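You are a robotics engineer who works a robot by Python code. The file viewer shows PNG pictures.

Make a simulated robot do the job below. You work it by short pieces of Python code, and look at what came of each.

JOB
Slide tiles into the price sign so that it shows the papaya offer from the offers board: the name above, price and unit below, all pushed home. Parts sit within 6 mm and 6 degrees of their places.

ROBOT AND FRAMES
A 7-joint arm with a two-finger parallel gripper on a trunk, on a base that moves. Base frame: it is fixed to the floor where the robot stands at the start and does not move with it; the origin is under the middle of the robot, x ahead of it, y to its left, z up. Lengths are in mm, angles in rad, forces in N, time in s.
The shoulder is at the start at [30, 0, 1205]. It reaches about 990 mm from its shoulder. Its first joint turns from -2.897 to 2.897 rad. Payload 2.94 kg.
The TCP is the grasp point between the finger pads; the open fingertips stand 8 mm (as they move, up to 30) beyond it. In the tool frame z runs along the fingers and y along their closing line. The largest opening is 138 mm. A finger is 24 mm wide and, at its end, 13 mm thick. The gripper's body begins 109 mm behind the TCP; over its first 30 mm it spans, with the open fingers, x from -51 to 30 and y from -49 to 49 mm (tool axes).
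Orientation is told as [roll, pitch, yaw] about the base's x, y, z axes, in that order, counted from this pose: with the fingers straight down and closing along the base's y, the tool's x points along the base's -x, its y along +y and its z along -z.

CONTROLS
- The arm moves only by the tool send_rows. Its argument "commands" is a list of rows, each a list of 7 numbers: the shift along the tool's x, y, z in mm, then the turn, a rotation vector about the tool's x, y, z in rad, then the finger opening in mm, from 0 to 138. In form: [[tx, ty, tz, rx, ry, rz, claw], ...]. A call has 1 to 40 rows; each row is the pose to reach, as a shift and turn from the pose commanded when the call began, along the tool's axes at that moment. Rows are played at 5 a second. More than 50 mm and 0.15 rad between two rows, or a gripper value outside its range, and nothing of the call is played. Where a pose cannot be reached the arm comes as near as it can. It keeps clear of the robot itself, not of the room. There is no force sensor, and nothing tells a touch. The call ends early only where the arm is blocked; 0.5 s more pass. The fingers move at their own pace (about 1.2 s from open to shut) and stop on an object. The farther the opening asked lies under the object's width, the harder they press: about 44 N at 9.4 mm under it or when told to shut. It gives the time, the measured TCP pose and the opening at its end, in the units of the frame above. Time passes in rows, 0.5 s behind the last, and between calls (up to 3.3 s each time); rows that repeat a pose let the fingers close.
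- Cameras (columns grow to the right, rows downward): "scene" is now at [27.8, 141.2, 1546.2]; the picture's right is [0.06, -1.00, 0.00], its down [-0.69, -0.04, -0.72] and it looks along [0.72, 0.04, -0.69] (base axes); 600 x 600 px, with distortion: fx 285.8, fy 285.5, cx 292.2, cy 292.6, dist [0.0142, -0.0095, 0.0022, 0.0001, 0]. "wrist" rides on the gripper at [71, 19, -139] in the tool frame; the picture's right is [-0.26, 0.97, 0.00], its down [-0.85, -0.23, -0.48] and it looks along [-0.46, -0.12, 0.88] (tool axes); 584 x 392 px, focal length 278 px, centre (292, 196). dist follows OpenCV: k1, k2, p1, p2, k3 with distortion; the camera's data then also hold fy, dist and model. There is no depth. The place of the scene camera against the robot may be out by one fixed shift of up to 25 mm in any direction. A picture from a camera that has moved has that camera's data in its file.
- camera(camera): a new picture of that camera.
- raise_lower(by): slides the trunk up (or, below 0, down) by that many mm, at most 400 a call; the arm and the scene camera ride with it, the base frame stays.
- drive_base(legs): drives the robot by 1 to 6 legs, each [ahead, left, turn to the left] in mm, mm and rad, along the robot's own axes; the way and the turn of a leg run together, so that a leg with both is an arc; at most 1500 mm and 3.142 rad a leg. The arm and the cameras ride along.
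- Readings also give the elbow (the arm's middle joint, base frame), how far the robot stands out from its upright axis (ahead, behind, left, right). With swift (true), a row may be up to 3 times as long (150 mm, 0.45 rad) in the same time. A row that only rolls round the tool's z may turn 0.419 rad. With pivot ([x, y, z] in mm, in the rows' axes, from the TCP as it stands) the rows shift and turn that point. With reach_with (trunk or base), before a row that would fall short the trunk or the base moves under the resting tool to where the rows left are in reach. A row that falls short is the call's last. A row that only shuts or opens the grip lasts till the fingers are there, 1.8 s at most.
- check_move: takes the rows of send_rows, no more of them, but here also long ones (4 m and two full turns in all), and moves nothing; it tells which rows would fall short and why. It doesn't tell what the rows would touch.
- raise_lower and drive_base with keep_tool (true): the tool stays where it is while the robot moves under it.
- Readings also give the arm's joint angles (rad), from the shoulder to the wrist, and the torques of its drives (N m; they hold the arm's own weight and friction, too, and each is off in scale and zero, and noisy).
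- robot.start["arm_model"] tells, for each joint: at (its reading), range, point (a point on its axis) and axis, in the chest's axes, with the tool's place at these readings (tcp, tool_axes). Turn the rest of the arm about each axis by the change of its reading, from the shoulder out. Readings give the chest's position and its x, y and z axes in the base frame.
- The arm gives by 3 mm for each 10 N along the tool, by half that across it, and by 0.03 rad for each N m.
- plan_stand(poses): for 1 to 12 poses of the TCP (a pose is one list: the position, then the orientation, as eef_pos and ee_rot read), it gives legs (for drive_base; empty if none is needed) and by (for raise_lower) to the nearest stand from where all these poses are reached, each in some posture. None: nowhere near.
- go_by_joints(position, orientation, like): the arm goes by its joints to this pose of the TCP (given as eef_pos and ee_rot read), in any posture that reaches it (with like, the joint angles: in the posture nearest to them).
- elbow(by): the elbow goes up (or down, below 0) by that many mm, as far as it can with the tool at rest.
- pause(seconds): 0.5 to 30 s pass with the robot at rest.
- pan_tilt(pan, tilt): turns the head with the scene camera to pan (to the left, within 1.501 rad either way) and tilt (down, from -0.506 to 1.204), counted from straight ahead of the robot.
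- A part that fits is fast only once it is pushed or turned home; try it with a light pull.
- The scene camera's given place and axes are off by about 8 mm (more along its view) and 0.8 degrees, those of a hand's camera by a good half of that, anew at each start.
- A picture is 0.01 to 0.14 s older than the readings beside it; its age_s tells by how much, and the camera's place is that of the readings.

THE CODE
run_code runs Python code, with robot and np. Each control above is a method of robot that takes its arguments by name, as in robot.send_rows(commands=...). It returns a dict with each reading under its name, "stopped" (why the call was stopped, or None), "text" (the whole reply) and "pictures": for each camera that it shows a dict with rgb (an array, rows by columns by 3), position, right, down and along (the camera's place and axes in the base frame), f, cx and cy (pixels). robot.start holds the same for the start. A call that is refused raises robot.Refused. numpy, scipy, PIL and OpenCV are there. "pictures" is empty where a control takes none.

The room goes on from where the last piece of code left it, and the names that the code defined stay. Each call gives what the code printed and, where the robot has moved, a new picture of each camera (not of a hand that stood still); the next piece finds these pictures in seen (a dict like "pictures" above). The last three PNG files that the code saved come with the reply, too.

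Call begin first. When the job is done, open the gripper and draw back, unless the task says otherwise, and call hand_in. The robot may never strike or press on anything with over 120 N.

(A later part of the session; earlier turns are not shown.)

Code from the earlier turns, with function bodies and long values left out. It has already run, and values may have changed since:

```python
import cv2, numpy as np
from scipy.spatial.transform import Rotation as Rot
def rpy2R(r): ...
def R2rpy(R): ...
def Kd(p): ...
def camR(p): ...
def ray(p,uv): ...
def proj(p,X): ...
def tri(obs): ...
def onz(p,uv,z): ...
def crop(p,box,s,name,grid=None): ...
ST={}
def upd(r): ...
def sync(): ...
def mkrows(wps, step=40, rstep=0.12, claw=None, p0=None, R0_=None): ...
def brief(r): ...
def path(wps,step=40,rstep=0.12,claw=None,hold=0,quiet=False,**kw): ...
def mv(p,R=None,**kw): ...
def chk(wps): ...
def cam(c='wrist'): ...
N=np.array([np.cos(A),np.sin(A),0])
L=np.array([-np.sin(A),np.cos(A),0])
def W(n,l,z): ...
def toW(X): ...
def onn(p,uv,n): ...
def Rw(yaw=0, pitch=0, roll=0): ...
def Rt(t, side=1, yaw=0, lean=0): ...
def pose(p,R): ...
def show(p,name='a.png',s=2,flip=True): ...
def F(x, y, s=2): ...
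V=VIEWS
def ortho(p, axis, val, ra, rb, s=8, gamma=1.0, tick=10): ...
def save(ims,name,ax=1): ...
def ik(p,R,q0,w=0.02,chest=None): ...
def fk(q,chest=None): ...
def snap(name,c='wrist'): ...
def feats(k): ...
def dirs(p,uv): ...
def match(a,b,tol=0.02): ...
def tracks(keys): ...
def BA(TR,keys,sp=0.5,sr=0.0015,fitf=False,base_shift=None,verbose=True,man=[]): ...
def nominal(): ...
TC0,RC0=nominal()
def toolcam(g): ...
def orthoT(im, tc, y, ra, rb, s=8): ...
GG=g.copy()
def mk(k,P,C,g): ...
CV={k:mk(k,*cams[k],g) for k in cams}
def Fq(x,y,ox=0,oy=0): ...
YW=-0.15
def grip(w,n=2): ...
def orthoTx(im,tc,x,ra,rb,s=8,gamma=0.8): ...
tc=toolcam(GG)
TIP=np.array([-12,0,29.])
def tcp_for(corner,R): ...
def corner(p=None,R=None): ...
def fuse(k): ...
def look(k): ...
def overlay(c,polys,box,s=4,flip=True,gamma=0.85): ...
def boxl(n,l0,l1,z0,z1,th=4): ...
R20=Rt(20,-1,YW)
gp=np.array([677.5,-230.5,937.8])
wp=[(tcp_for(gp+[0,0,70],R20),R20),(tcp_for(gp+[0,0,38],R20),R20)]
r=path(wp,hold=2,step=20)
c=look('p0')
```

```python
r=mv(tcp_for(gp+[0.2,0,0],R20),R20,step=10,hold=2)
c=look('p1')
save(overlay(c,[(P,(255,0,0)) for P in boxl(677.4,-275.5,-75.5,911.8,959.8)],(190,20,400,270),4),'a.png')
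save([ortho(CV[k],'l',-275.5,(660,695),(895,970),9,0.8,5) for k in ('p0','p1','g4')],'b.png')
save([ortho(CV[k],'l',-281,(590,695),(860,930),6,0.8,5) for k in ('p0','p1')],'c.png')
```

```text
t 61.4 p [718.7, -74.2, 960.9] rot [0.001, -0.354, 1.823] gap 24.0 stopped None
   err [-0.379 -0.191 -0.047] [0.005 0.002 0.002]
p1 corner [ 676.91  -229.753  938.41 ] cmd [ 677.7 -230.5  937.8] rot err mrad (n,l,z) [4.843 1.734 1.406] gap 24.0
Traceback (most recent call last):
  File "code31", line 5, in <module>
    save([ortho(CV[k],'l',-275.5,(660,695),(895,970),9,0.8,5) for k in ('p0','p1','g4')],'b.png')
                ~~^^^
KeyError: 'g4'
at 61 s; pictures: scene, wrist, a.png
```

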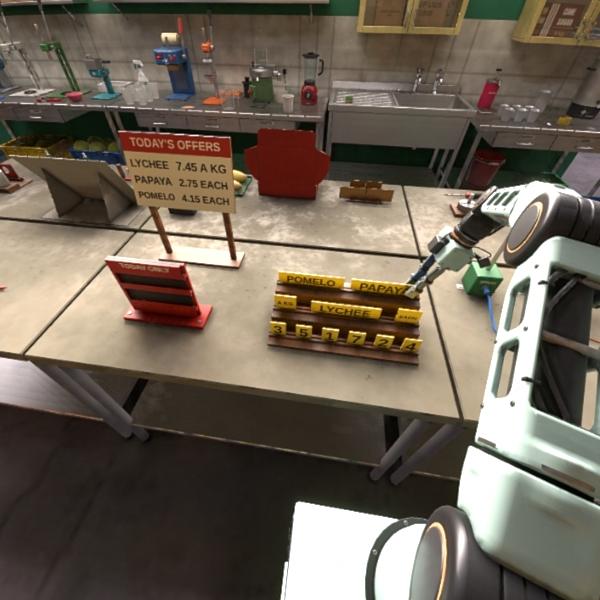

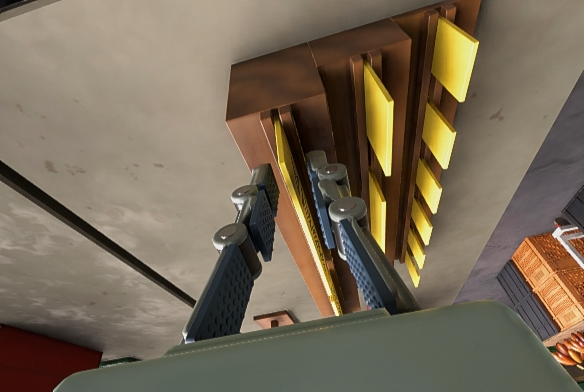

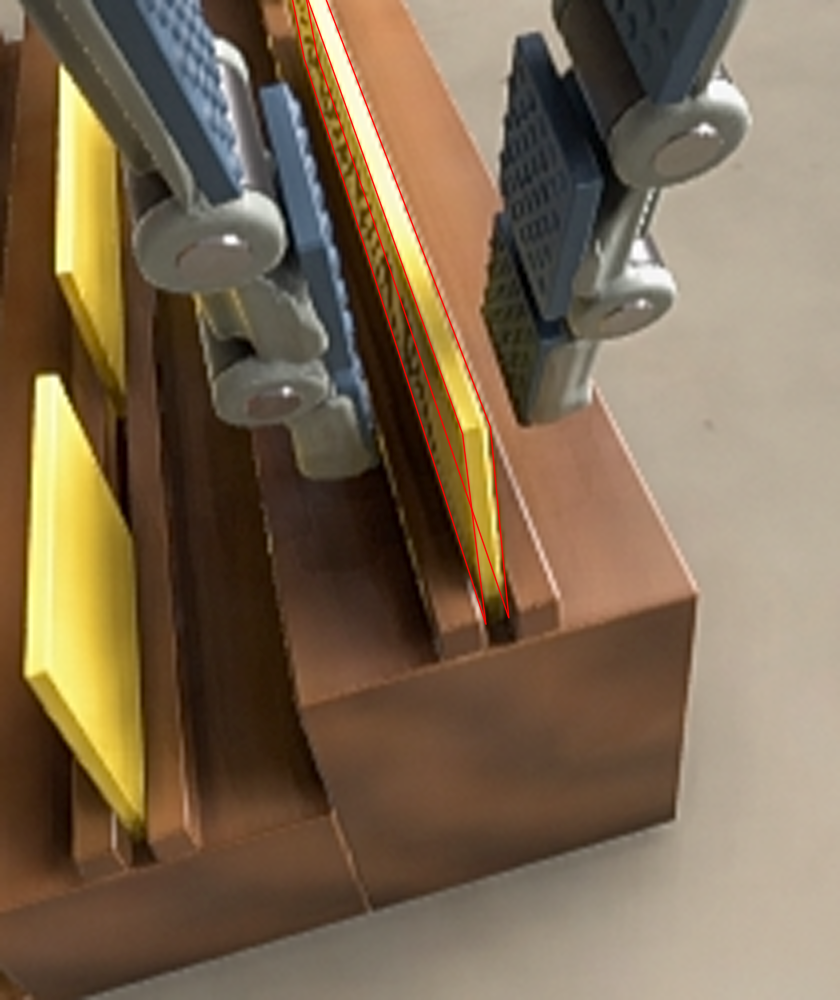

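```python
save([ortho(CV[k],'l',-275.5,(660,695),(895,970),9,0.8,5) for k in ('p0','p1')]+[ortho(CV[k],'l',-275.5,(590,625),(862,937),9,0.8,5) for k in ('p0','p1')],'b.png')
save([ortho(CV[k],'l',-281,(590,715),(810,930),5,0.8,10) for k in ('p0','p1')],'c.png')
```

```text
at 61 s; pictures: b.png, c.png
```

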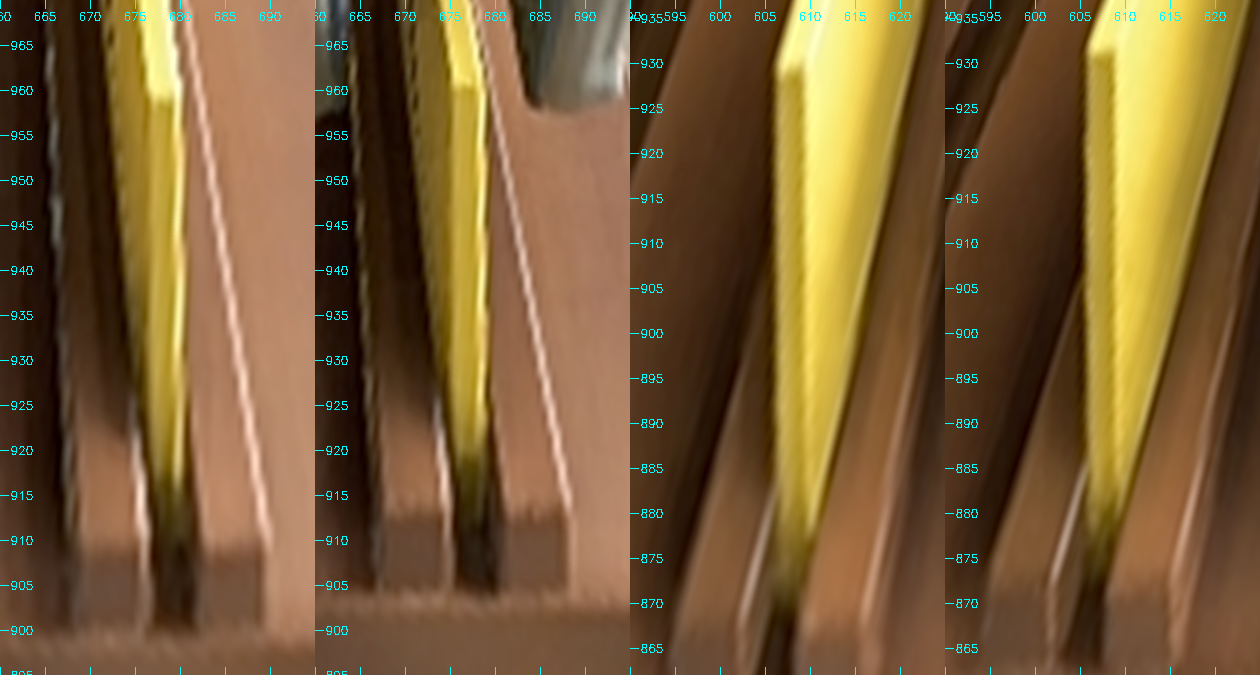

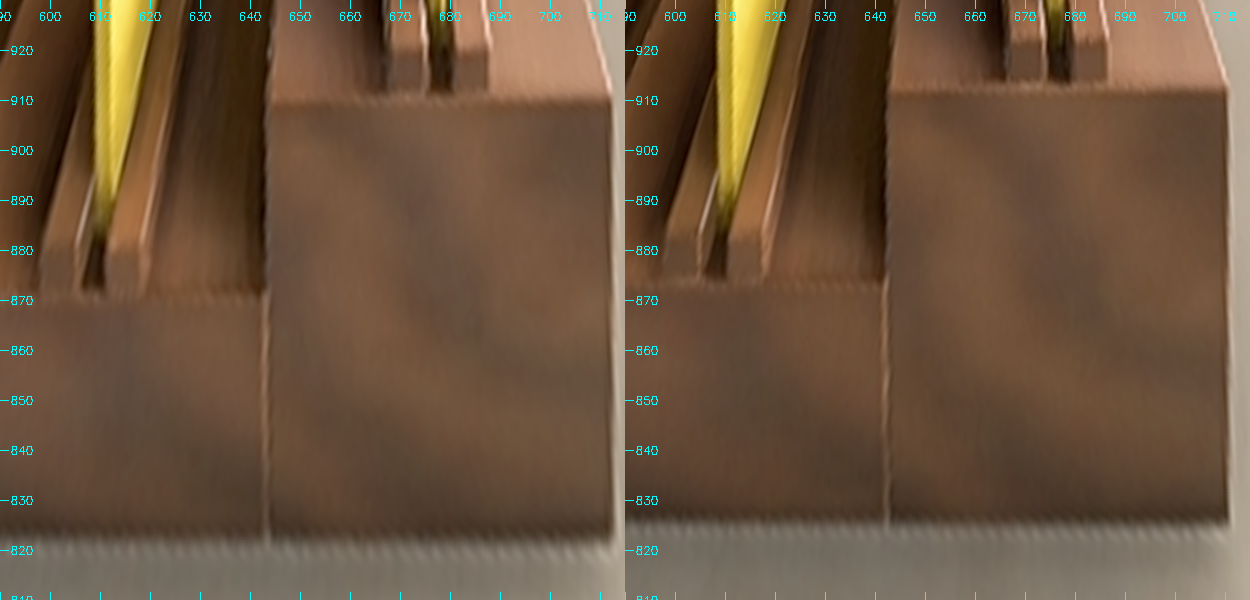

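```python
grip(8);grip(0,3)
c=look('p2')
GP=dict(tp=(CV['p1']['tp']+CV['p2']['tp']+ST['cp'])/3,tR=Rot.from_matrix([CV['p1']['tR'],CV['p2']['tR']]).mean().as_matrix())
def held(l0,l1,z0,z1,G):
    # tile corners in tool frame, forced to the finger mid-plane
    P=np.array([G['tR'].T@(W(toW(G['tp'])[0],l,z)-G['tp']) for l,z in [(l0,z0),(l1,z0),(l1,z1),(l0,z1),(l0,z0)]]);P[:,1]=0.3;return P
HT=held(-275.3,-75.3,910,960,GP);print(HT)
def heldpolys(c,col=(255,0,0)):
    return [((HT+[0,s,0])@c['tR'].T+c['tp'],col) for s in (-2,2)]
r=mv(ST['cp']+[0,0,25],R20,step=6,hold=1)
c=look('p3')
save([overlay(CV[k],heldpolys(CV[k]),(220,70,380,320),4) for k in ('p2','p3')],'a.png')
```

```text
t 62.2 p [718.8, -74.2, 960.8] rot [0.001, -0.354, 1.823] gap 8.2 stopped None
t 63.4 p [718.8, -74.1, 960.7] rot [0.001, -0.354, 1.823] gap 4.3 stopped None
p2 corner [ 677.065 -229.705  938.188] cmd [ 677.7 -230.5  937.8] rot err mrad (n,l,z) [4.5   1.229 1.075] gap 4.3
[[  40.299    0.3     39.712]
 [-147.318    0.3    108.993]
 [-164.638    0.3     62.089]
 [  22.979    0.3     -7.192]
 [  40.299    0.3     39.712]]
t 64.8 p [718.6, -73.4, 986.7] rot [0.001, -0.354, 1.823] gap 4.3 stopped None
   err [-0.479  0.609  0.753] [0.005 0.002 0.002]
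p3 corner [ 677.171 -230.691  962.676] cmd [ 677.7 -230.5  962.8] rot err mrad (n,l,z) [3.408 2.689 1.819] gap 4.3
at 65 s; pictures: scene, wrist, a.png
```

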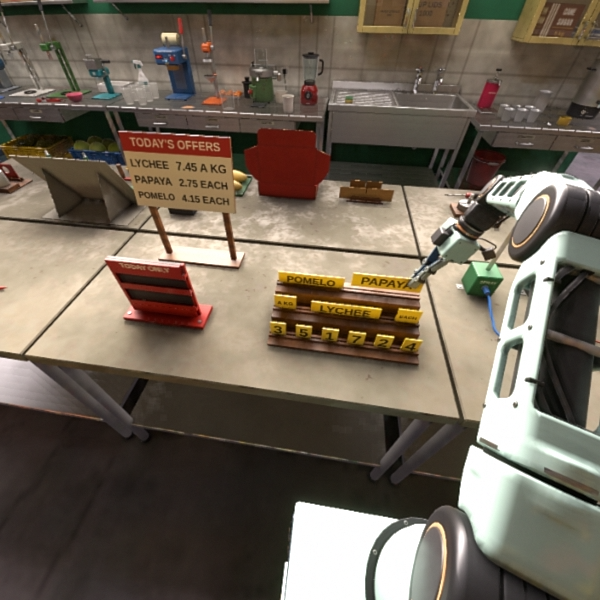

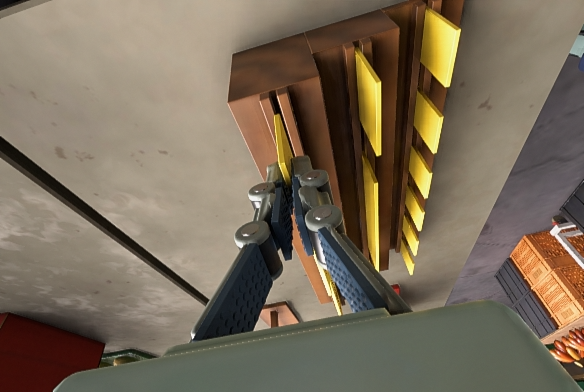

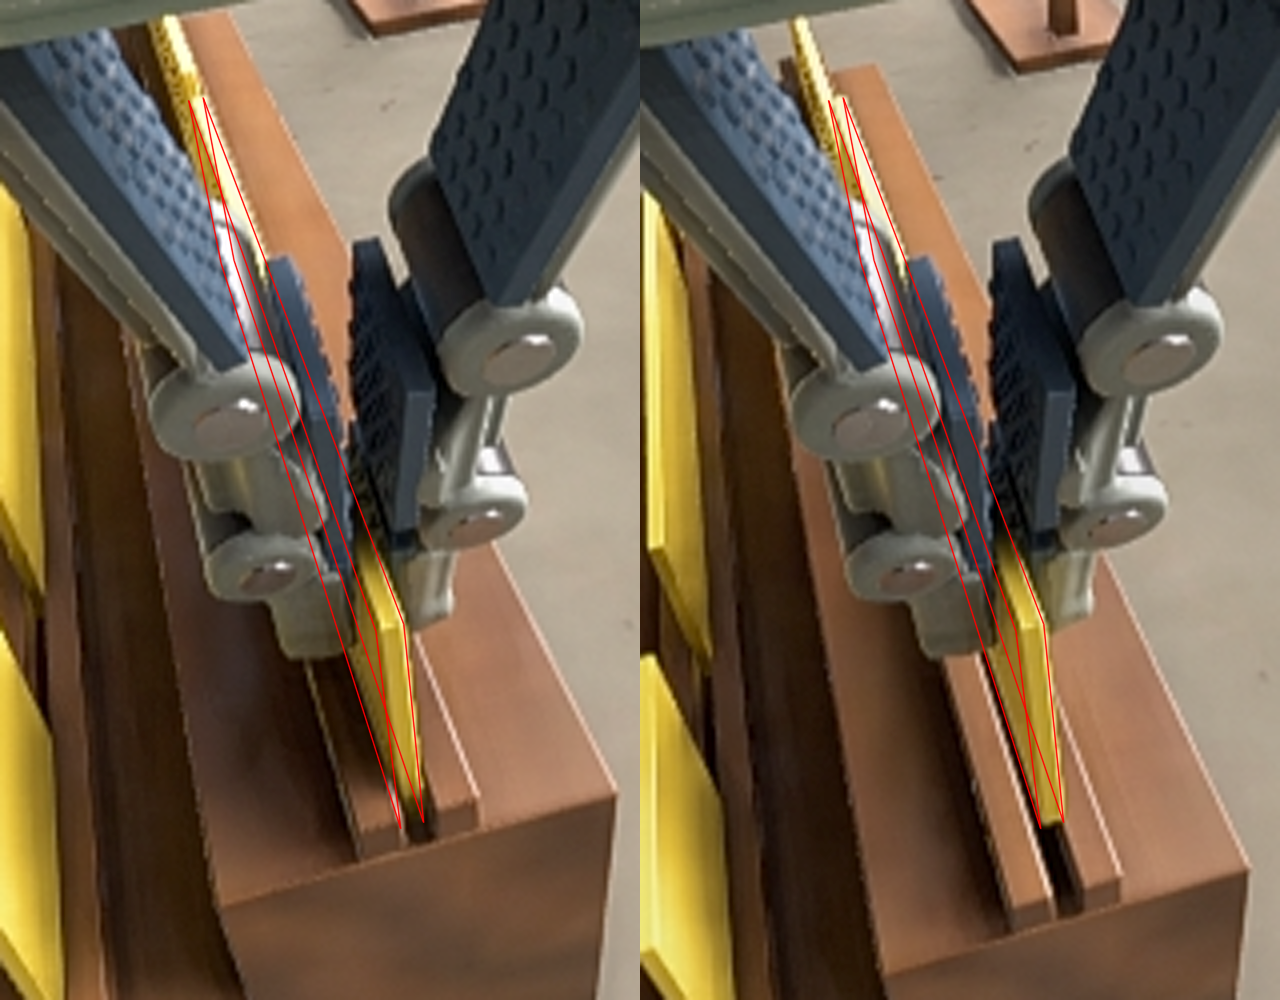

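```python
SN=569.3;SL=377.7
def tile_state(c,label=''):
    P=toW(HT@c['tR'].T+c['tp']);print(label,'BR',P[0],'BL',P[1],'TL',P[2],'TR',P[3]);return P
def level_R(G):
    # rotation that keeps the tile level: nominal attitude plus the pitch error at the grasp
    e=toW(Rot.from_matrix(G['tR']@R20.T).as_rotvec());return Rot.from_rotvec(N*e[0]).as_matrix()@R20
RL=level_R(GP)
def pose_for(lead,zb,R,dn=0): return W(SN+0.0026*(lead-SL)+dn,lead,zb)-R@HT[1]
p0=ST['cp']+[0,0,50]
pa=pose_for(-60,990,RL);pb=pose_for(300,975,RL);pc=pose_for(352,951.4,RL)
wp=[(p0,R20),(pa,RL),(pb,RL),(pc,RL)]
chk(wp+[(pose_for(530,951.4,RL),RL)])
r=path(wp,step=25,hold=3);print(r['joint angles'],r['elbow'])
c=look('p4');tile_state(c)
def mouth(z0,z1,col=(0,255,0)): return [([W(565,SL,z0),W(573.7,SL,z0),W(573.7,SL,z1),W(565,SL,z1),W(565,SL,z0)],col)]
save(overlay(c,heldpolys(c)+mouth(948.7,1004.2),(260,180,380,330),7),'a.png')
```

```text
every row is in reach
t 70.6 p [505.4, 313.8, 1002.3] rot [-0.004, -0.36, 1.824] gap 4.3 stopped None
   err [-1.468  0.876 -0.313] [ 0.007 -0.002  0.001]
[-0.319, 0.759, 0.141, 1.47, 0.325, 0.794, -1.365] [308.1, 17.3, 1443.6]
p4 corner [567.822 198.172 979.59 ] cmd [569.129 197.35  979.565] rot err mrad (n,l,z) [ 5.476 -1.741  0.994] gap 4.3
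 BR [567.497 152.978 951.175] BL [567.821 352.975 952.272] TL [ 567.735  352.701 1002.271] TR [ 567.411  152.704 1001.174]
at 71 s; pictures: scene, wrist, a.png
```

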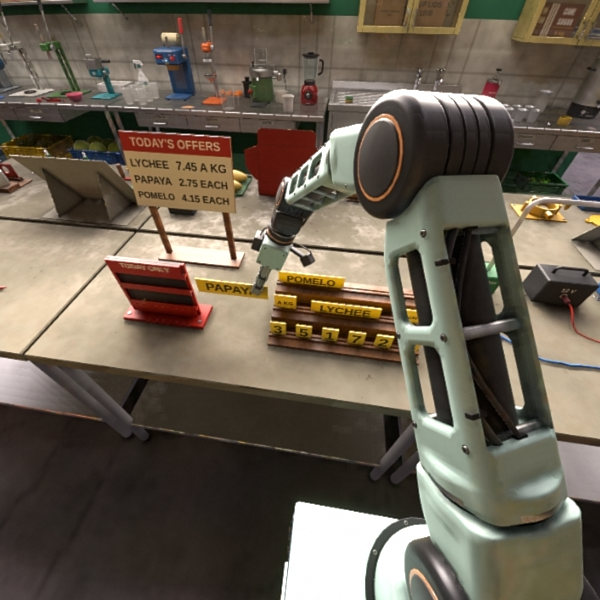

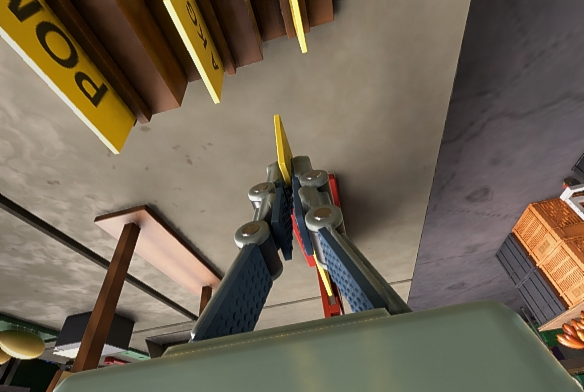

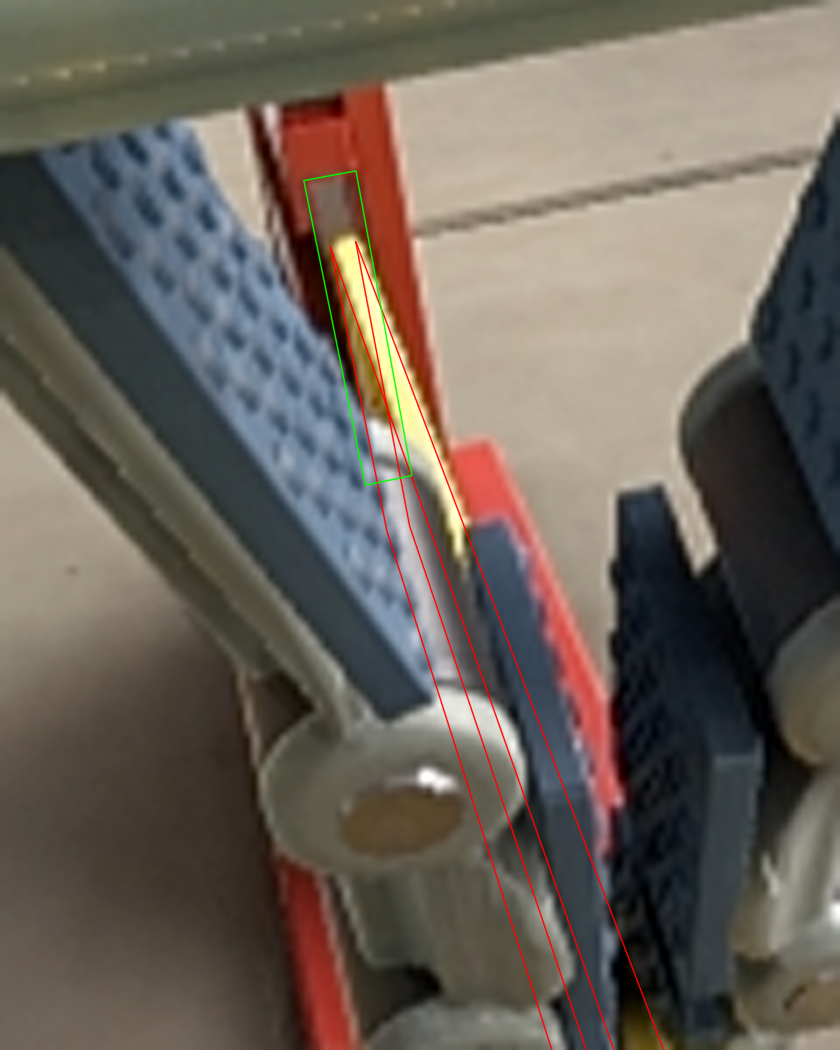

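```python
RL2=Rot.from_rotvec(N*-0.004).as_matrix()@RL
r=mv(pose_for(373,950.8,RL2,0.6),RL2,step=7,hold=3)
c=look('p5');tile_state(c)
save(overlay(c,heldpolys(c)+mouth(948.7,1004.2),(300,240,360,325),12),'a.png')
save([ortho(CV['p5'],'l',l,(552,592),(940,1020),10,0.8,5) for l in (374,377.7)],'b.png')
```

```text
t 72.1 p [502.0, 334.7, 1002.7] rot [-0.004, -0.348, 1.823] gap 4.3 stopped None
   err [-0.192  1.081 -0.016] [-0.001 -0.004  0.   ]
p5 corner [569.977 218.528 979.817] cmd [569.783 218.464 979.584] rot err mrad (n,l,z) [-1.33  -3.083  0.674] gap 4.3
 BR [569.674 173.03  951.892] BL [570.066 373.026 950.828] TL [ 569.912  373.293 1000.827] TR [ 569.521  173.296 1001.891]
at 72 s; pictures: scene, wrist, a.png, b.png
```

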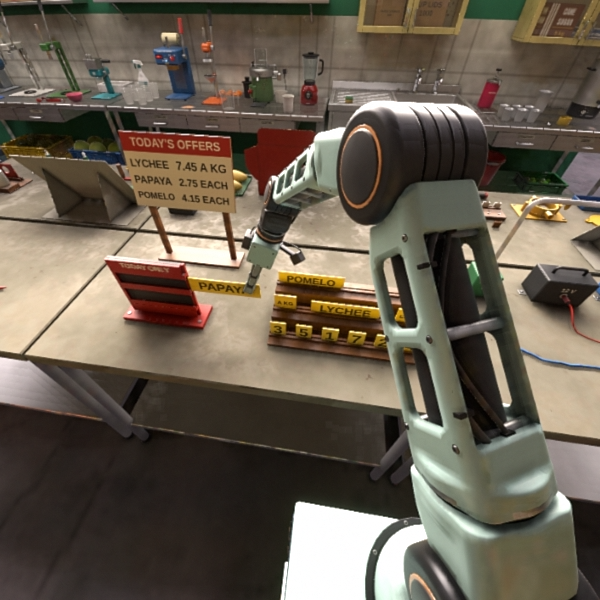

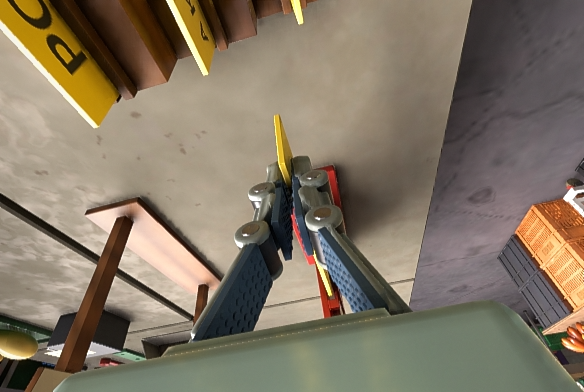

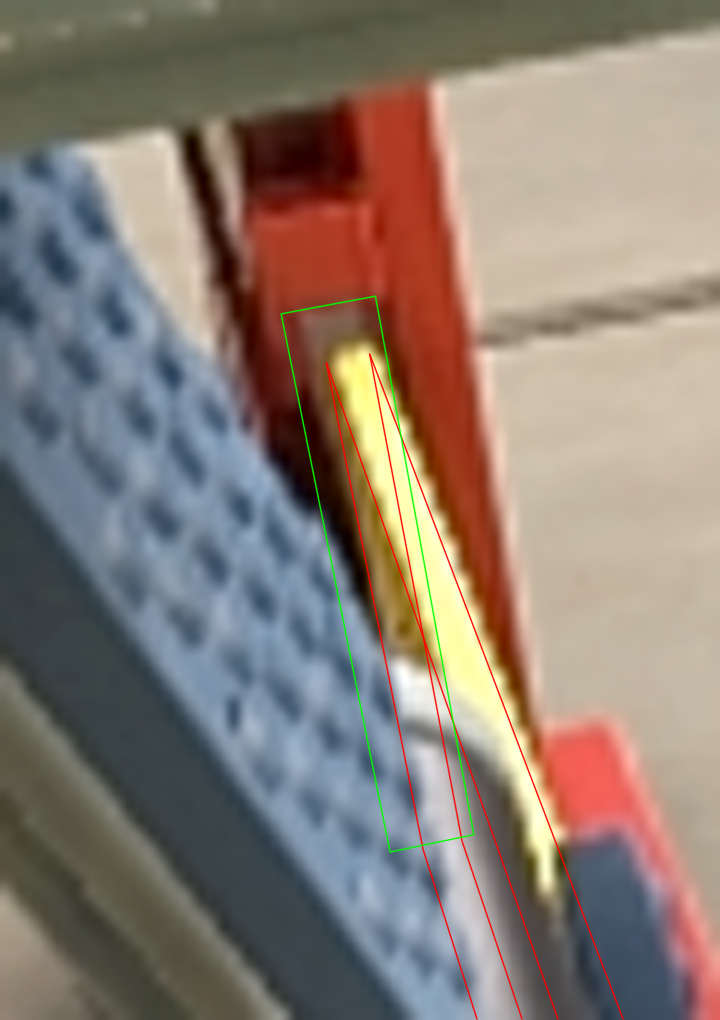

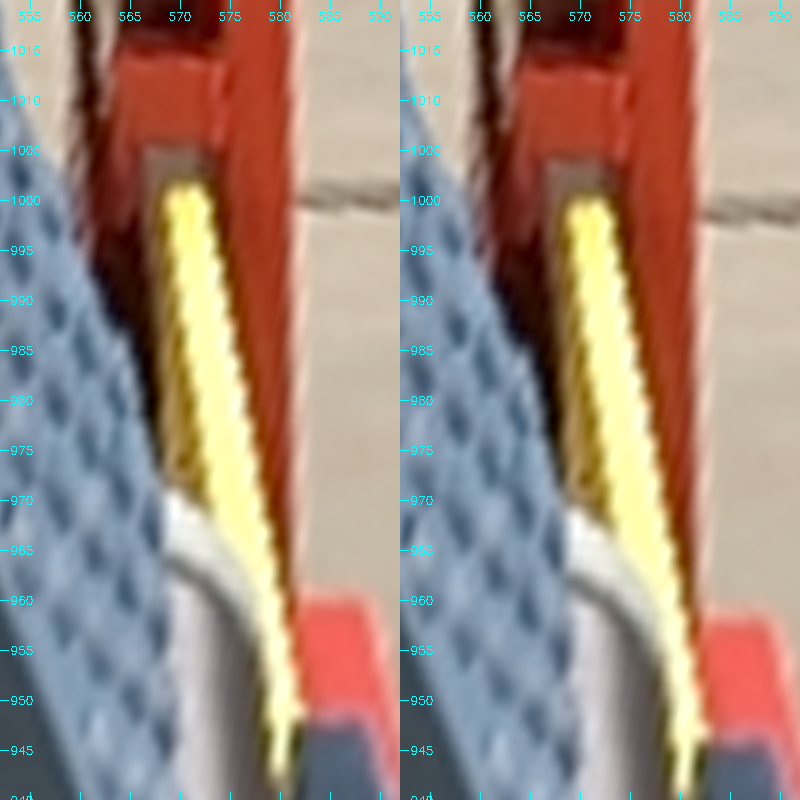

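```python
print(ST['r']['joint torques'])
r=mv(pose_for(408,950.8,RL2,0.4),RL2,step=4,hold=2);print(r['joint torques'])
c=look('p6');tile_state(c)
save([overlay(c,heldpolys(c)+mouth(948.7,1004.2),(260,100,360,325),5),overlay(c,[],(260,100,360,325),5)],'a.png')
```

```text
[0.42, -22.41, 1.38, -6.52, 0.32, -0.2, -0.01]
t 74.6 p [493.1, 367.7, 1003.2] rot [-0.004, -0.348, 1.823] gap 4.3 stopped None
   err [-0.223  0.223  0.484] [-0.001 -0.004  0.   ]
[0.65, -22.35, 1.45, -6.72, 0.32, -0.4, 0.01]
p6 corner [569.664 253.565 979.812] cmd [569.674 253.464 979.584] rot err mrad (n,l,z) [-1.354 -3.066  0.95 ] gap 4.3
 BR [569.373 208.066 951.889] BL [569.71  408.063 950.82 ] TL [ 569.557  408.33  1000.819] TR [ 569.221  208.333 1001.888]
at 75 s; pictures: scene, wrist, a.png
```

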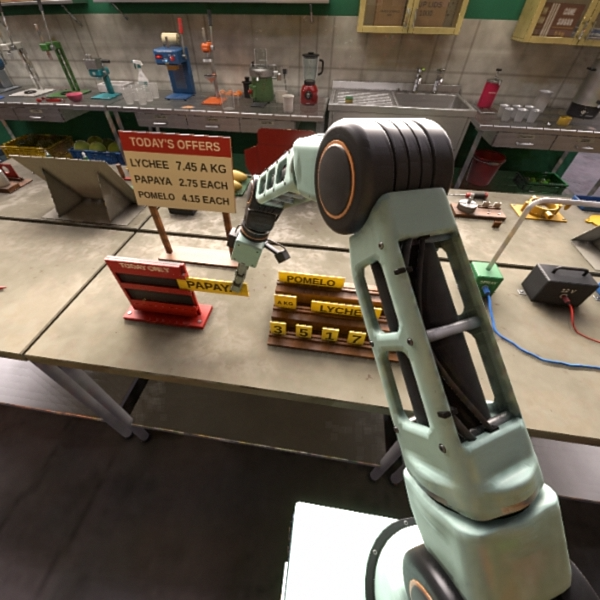

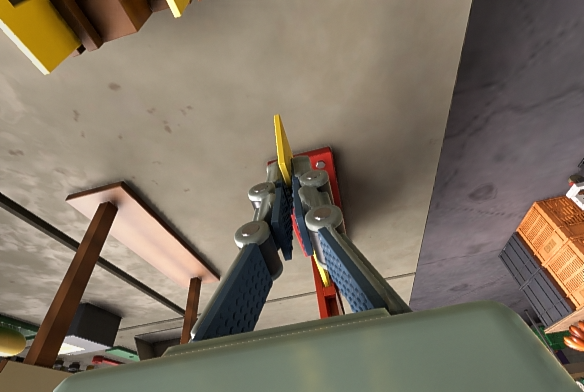

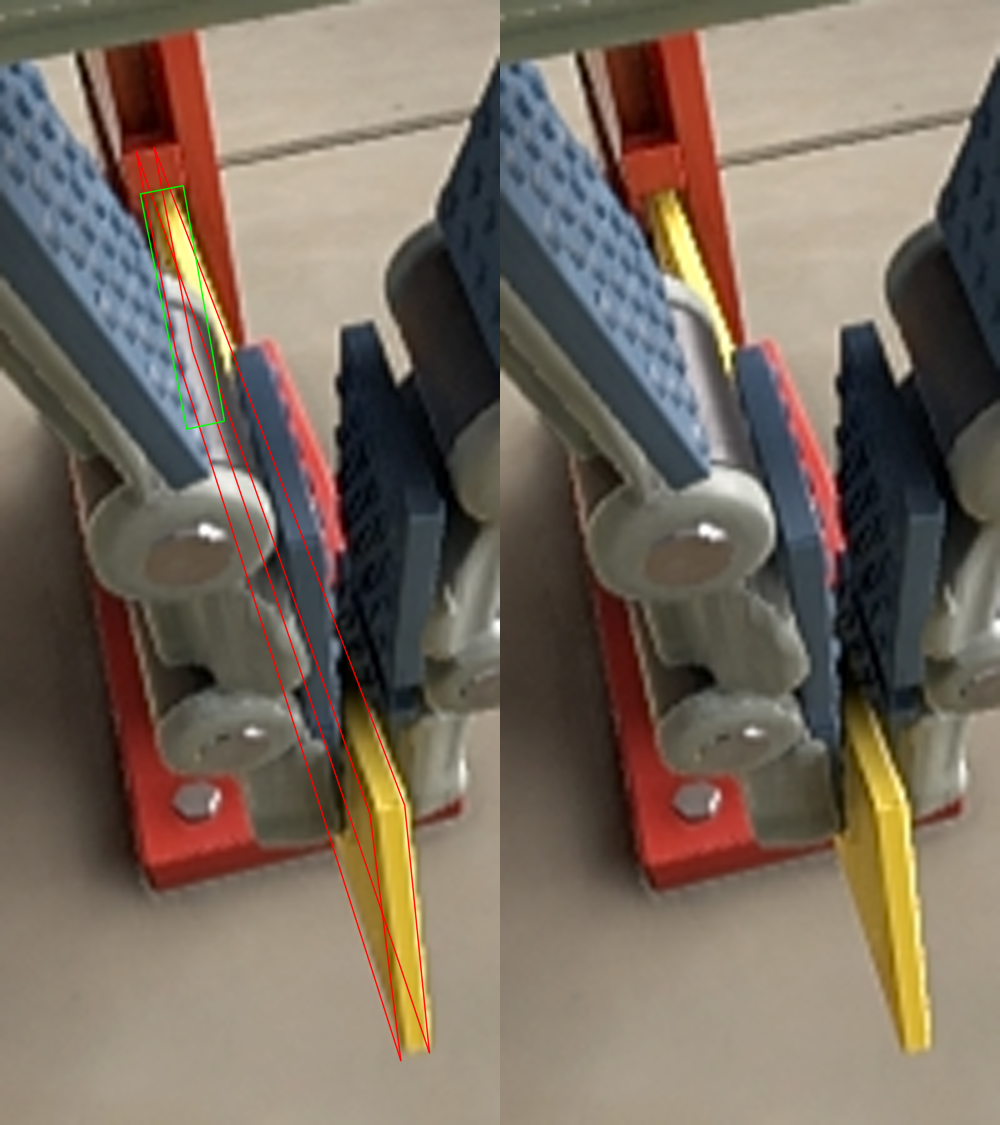

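```python
r=mv(pose_for(465,950.9,RL2,0.1),RL2,step=6,hold=1);print(r['joint torques'])
c=look('p7');tile_state(c)
if np.linalg.norm(c['tp']-ST['cp'])<2:
    r=mv(pose_for(522,951.0,RL2,0.0),RL2,step=6,hold=1);print(r['joint torques'])
    c=look('p8');tile_state(c)
save([overlay(c,heldpolys(c)+mouth(948.7,1004.2)+mouth(877.8,942.5),(240,60,360,285),5),overlay(c,[],(240,60,360,285),5)],'a.png')
```

```text
t 77.3 p [478.2, 422.5, 1003.2] rot [-0.003, -0.347, 1.824] gap 4.3 stopped None
   err [-0.705 -0.123  0.384] [-0.002 -0.003  0.002]
[0.14, -23.82, 1.32, -7.23, 0.3, -0.24, 0.04]
p7 corner [568.901 310.695 980.027] cmd [569.522 310.464 979.684] rot err mrad (n,l,z) [-2.841 -2.632  0.846] gap 4.3
 BR [568.594 265.154 952.172] BL [568.951 465.149 950.805] TL [ 568.82   465.491 1000.803] TR [ 568.462  265.496 1002.17 ]
t 79.9 p [465.4, 478.1, 1002.1] rot [0.0, -0.355, 1.822] gap 4.3 stopped None
   err [ 0.72   0.28  -0.816] [0.005 0.001 0.001]
[0.29, -26.11, 1.05, -7.94, 0.31, -0.33, 0.04]
p8 corner [570.172 367.602 979.18 ] cmd [569.571 367.464 979.784] rot err mrad (n,l,z) [ 4.29  -0.743  0.5  ] gap 4.3
 BR [569.796 322.261 951.001] BL [570.22  522.261 951.06 ] TL [ 570.183  522.246 1001.06 ] TR [ 569.76   322.247 1001.001]
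at 80 s; pictures: scene, wrist, a.png
```

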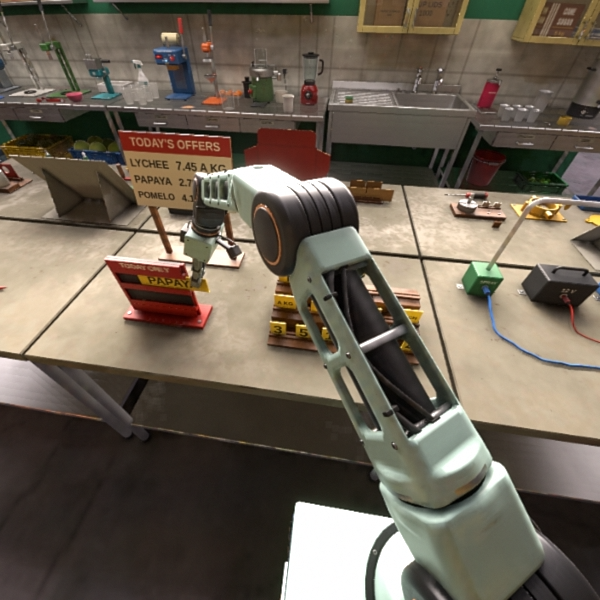

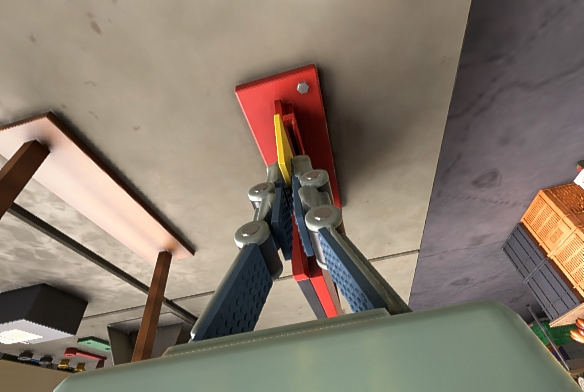

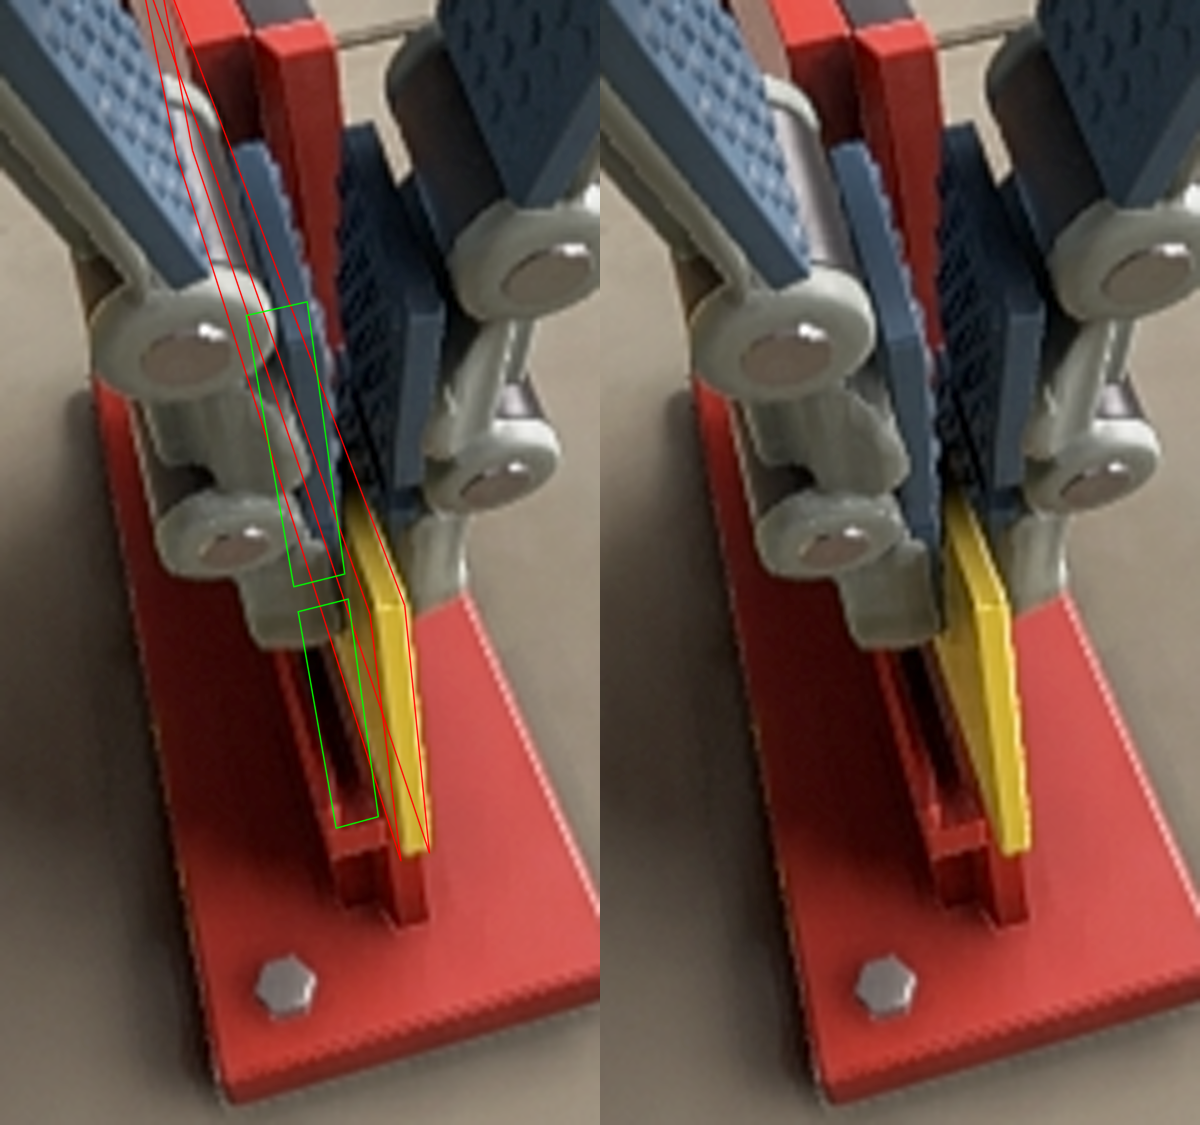

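```python
grip(20)
r=mv(ST['cp']-L*70,RL2,step=15,hold=1)
R45=Rt(45,-1,YW)
def ppose(l,z,npad=570.8,gap=30): return W(npad+gap/2+0.0026*(l-SL),l,z)-R45@TIP
wp=[(ppose(295,977),R45,30)]
chk(wp+[(ppose(390,977),R45,30)])
r=path(wp,step=10,rstep=0.08,hold=2);print(r['joint angles'],r['elbow'])
c=look('p9')
save([ortho(CV[k],'n',565,(365,620),(860,1020),4,0.6,10) for k in ('s3','s4')],'b.png',0)
show(c,'a.png')
```

```text
t 80.6 p [465.4, 478.2, 1002.2] rot [0.001, -0.354, 1.822] gap 20.0 stopped None
t 82.2 p [482.1, 410.2, 1003.0] rot [-0.002, -0.353, 1.822] gap 20.0 stopped None
   err [-0.106  0.151  0.084] [ 0.004 -0.001  0.   ]
every row is in reach
t 83.8 p [500.0, 404.5, 990.1] rot [0.004, -0.788, 1.82] gap 30.1 stopped None
   err [-0.256  0.365  1.079] [0.002 0.003 0.002]
[-0.073, 0.981, 0.504, 1.414, 0.588, 0.616, -1.705] [377.4, -16.1, 1379.9]
p9 corner [585.039 295.303 977.541] cmd [585.585 295.    977.   ] rot err mrad (n,l,z) [2.142 2.529 0.338] gap 30.1
at 84 s; pictures: scene, wrist, b.png, a.png
```

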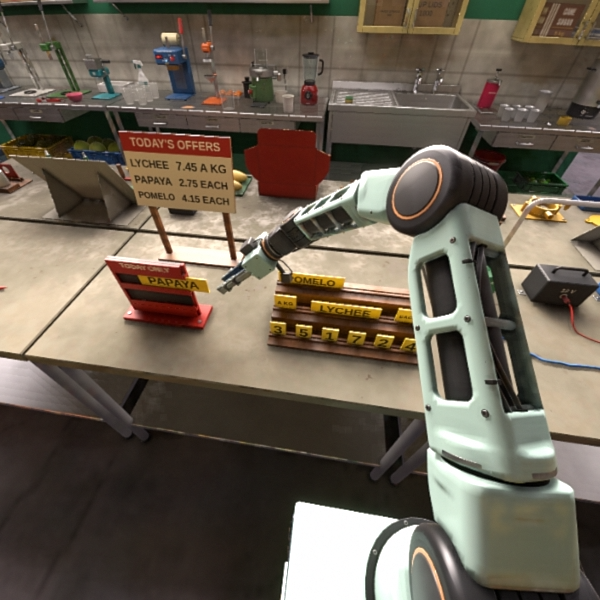

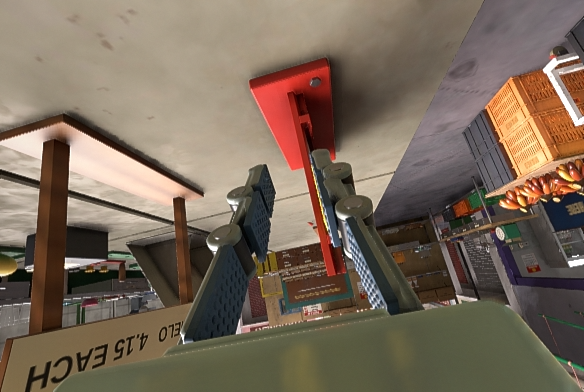

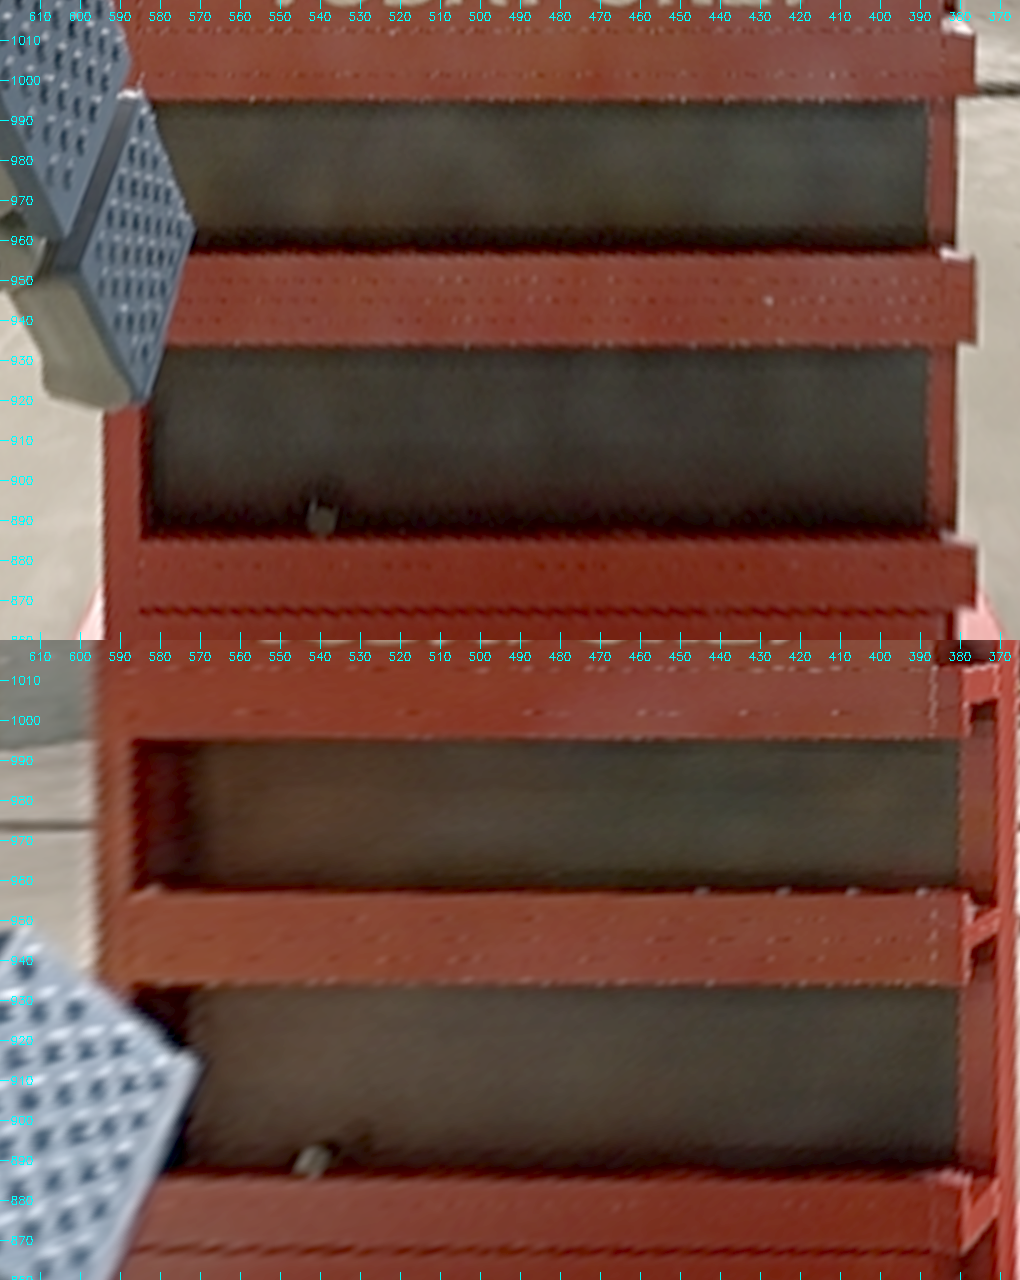

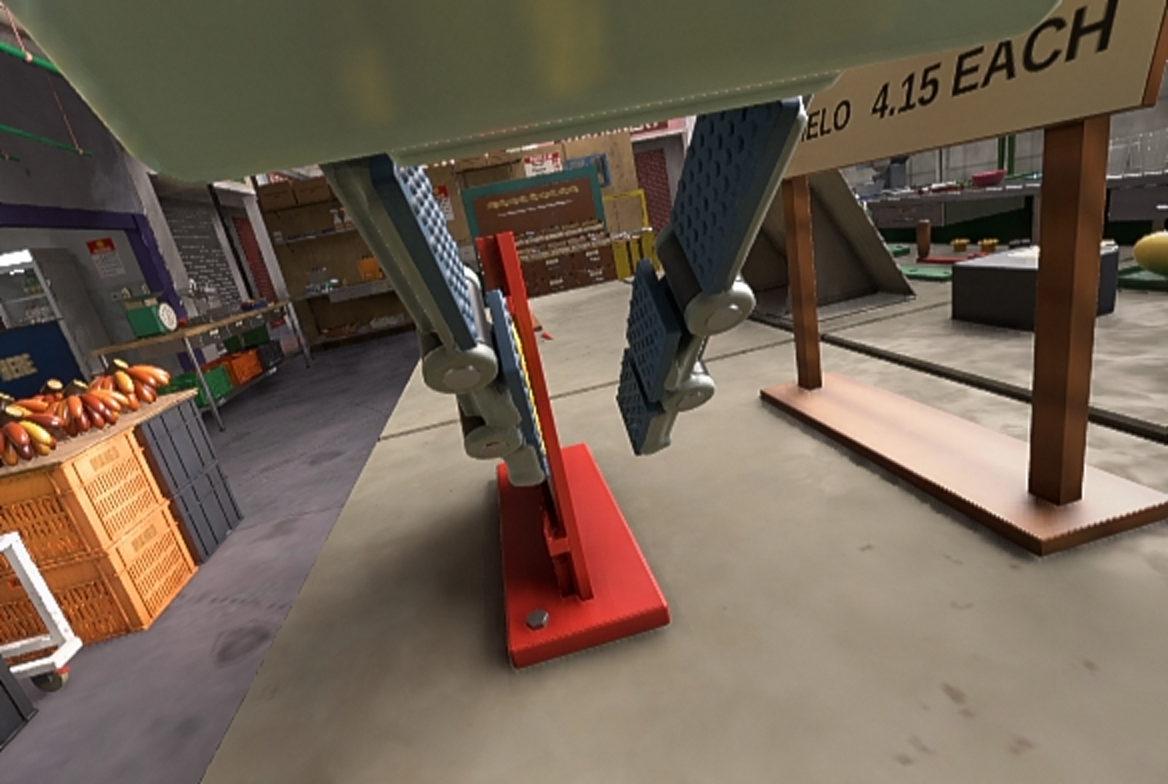

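```python
r=path([(ppose(312,976.3,574),R45)],step=8,hold=1);print(r['joint torques'])
r=path([(ppose(368,976.3,574),R45)],step=4,hold=1);print(r['joint torques'])
c=look('p10')
r=path([(ppose(365,976.3,574),R45),(ppose(365,976.3,570.8),R45)],step=4,hold=2);print(r['joint torques'])
c=look('p11')
save([ortho(CV[k],'l',377.7,(548,598),(865,1040),6,0.8,5) for k in ('p9','p10','p11')],'b.png')
```

```text
t 85.0 p [500.2, 421.4, 988.8] rot [0.006, -0.786, 1.817] gap 30.1 stopped None
   err [ 1.06  -0.006  0.479] [-0.     0.004 -0.   ]
[0.91, -22.93, 6.0, -5.46, 0.56, 0.02, 0.01]
t 88.5 p [483.2, 476.5, 988.6] rot [0.006, -0.786, 1.818] gap 30.1 stopped None
   err [-2.06   0.841  0.279] [-0.     0.004  0.001]
[1.17, -23.32, 5.43, -6.43, 0.5, 0.08, -0.01]
p10 corner [587.709 369.173 976.677] cmd [588.975 368.    976.3  ] rot err mrad (n,l,z) [ 0.741  3.809 -0.103] gap 30.1
t 89.4 p [481.9, 472.5, 989.7] rot [0.006, -0.786, 1.818] gap 30.1 stopped None
   err [-1.006  0.549  1.379] [-0.     0.004  0.001]
[0.43, -23.77, 5.15, -6.51, 0.49, 0.13, 0.05]
p11 corner [585.445 365.822 977.188] cmd [585.767 365.    976.3  ] rot err mrad (n,l,z) [1.685 3.261 0.839] gap 30.1
at 89 s; pictures: scene, wrist, b.png
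```

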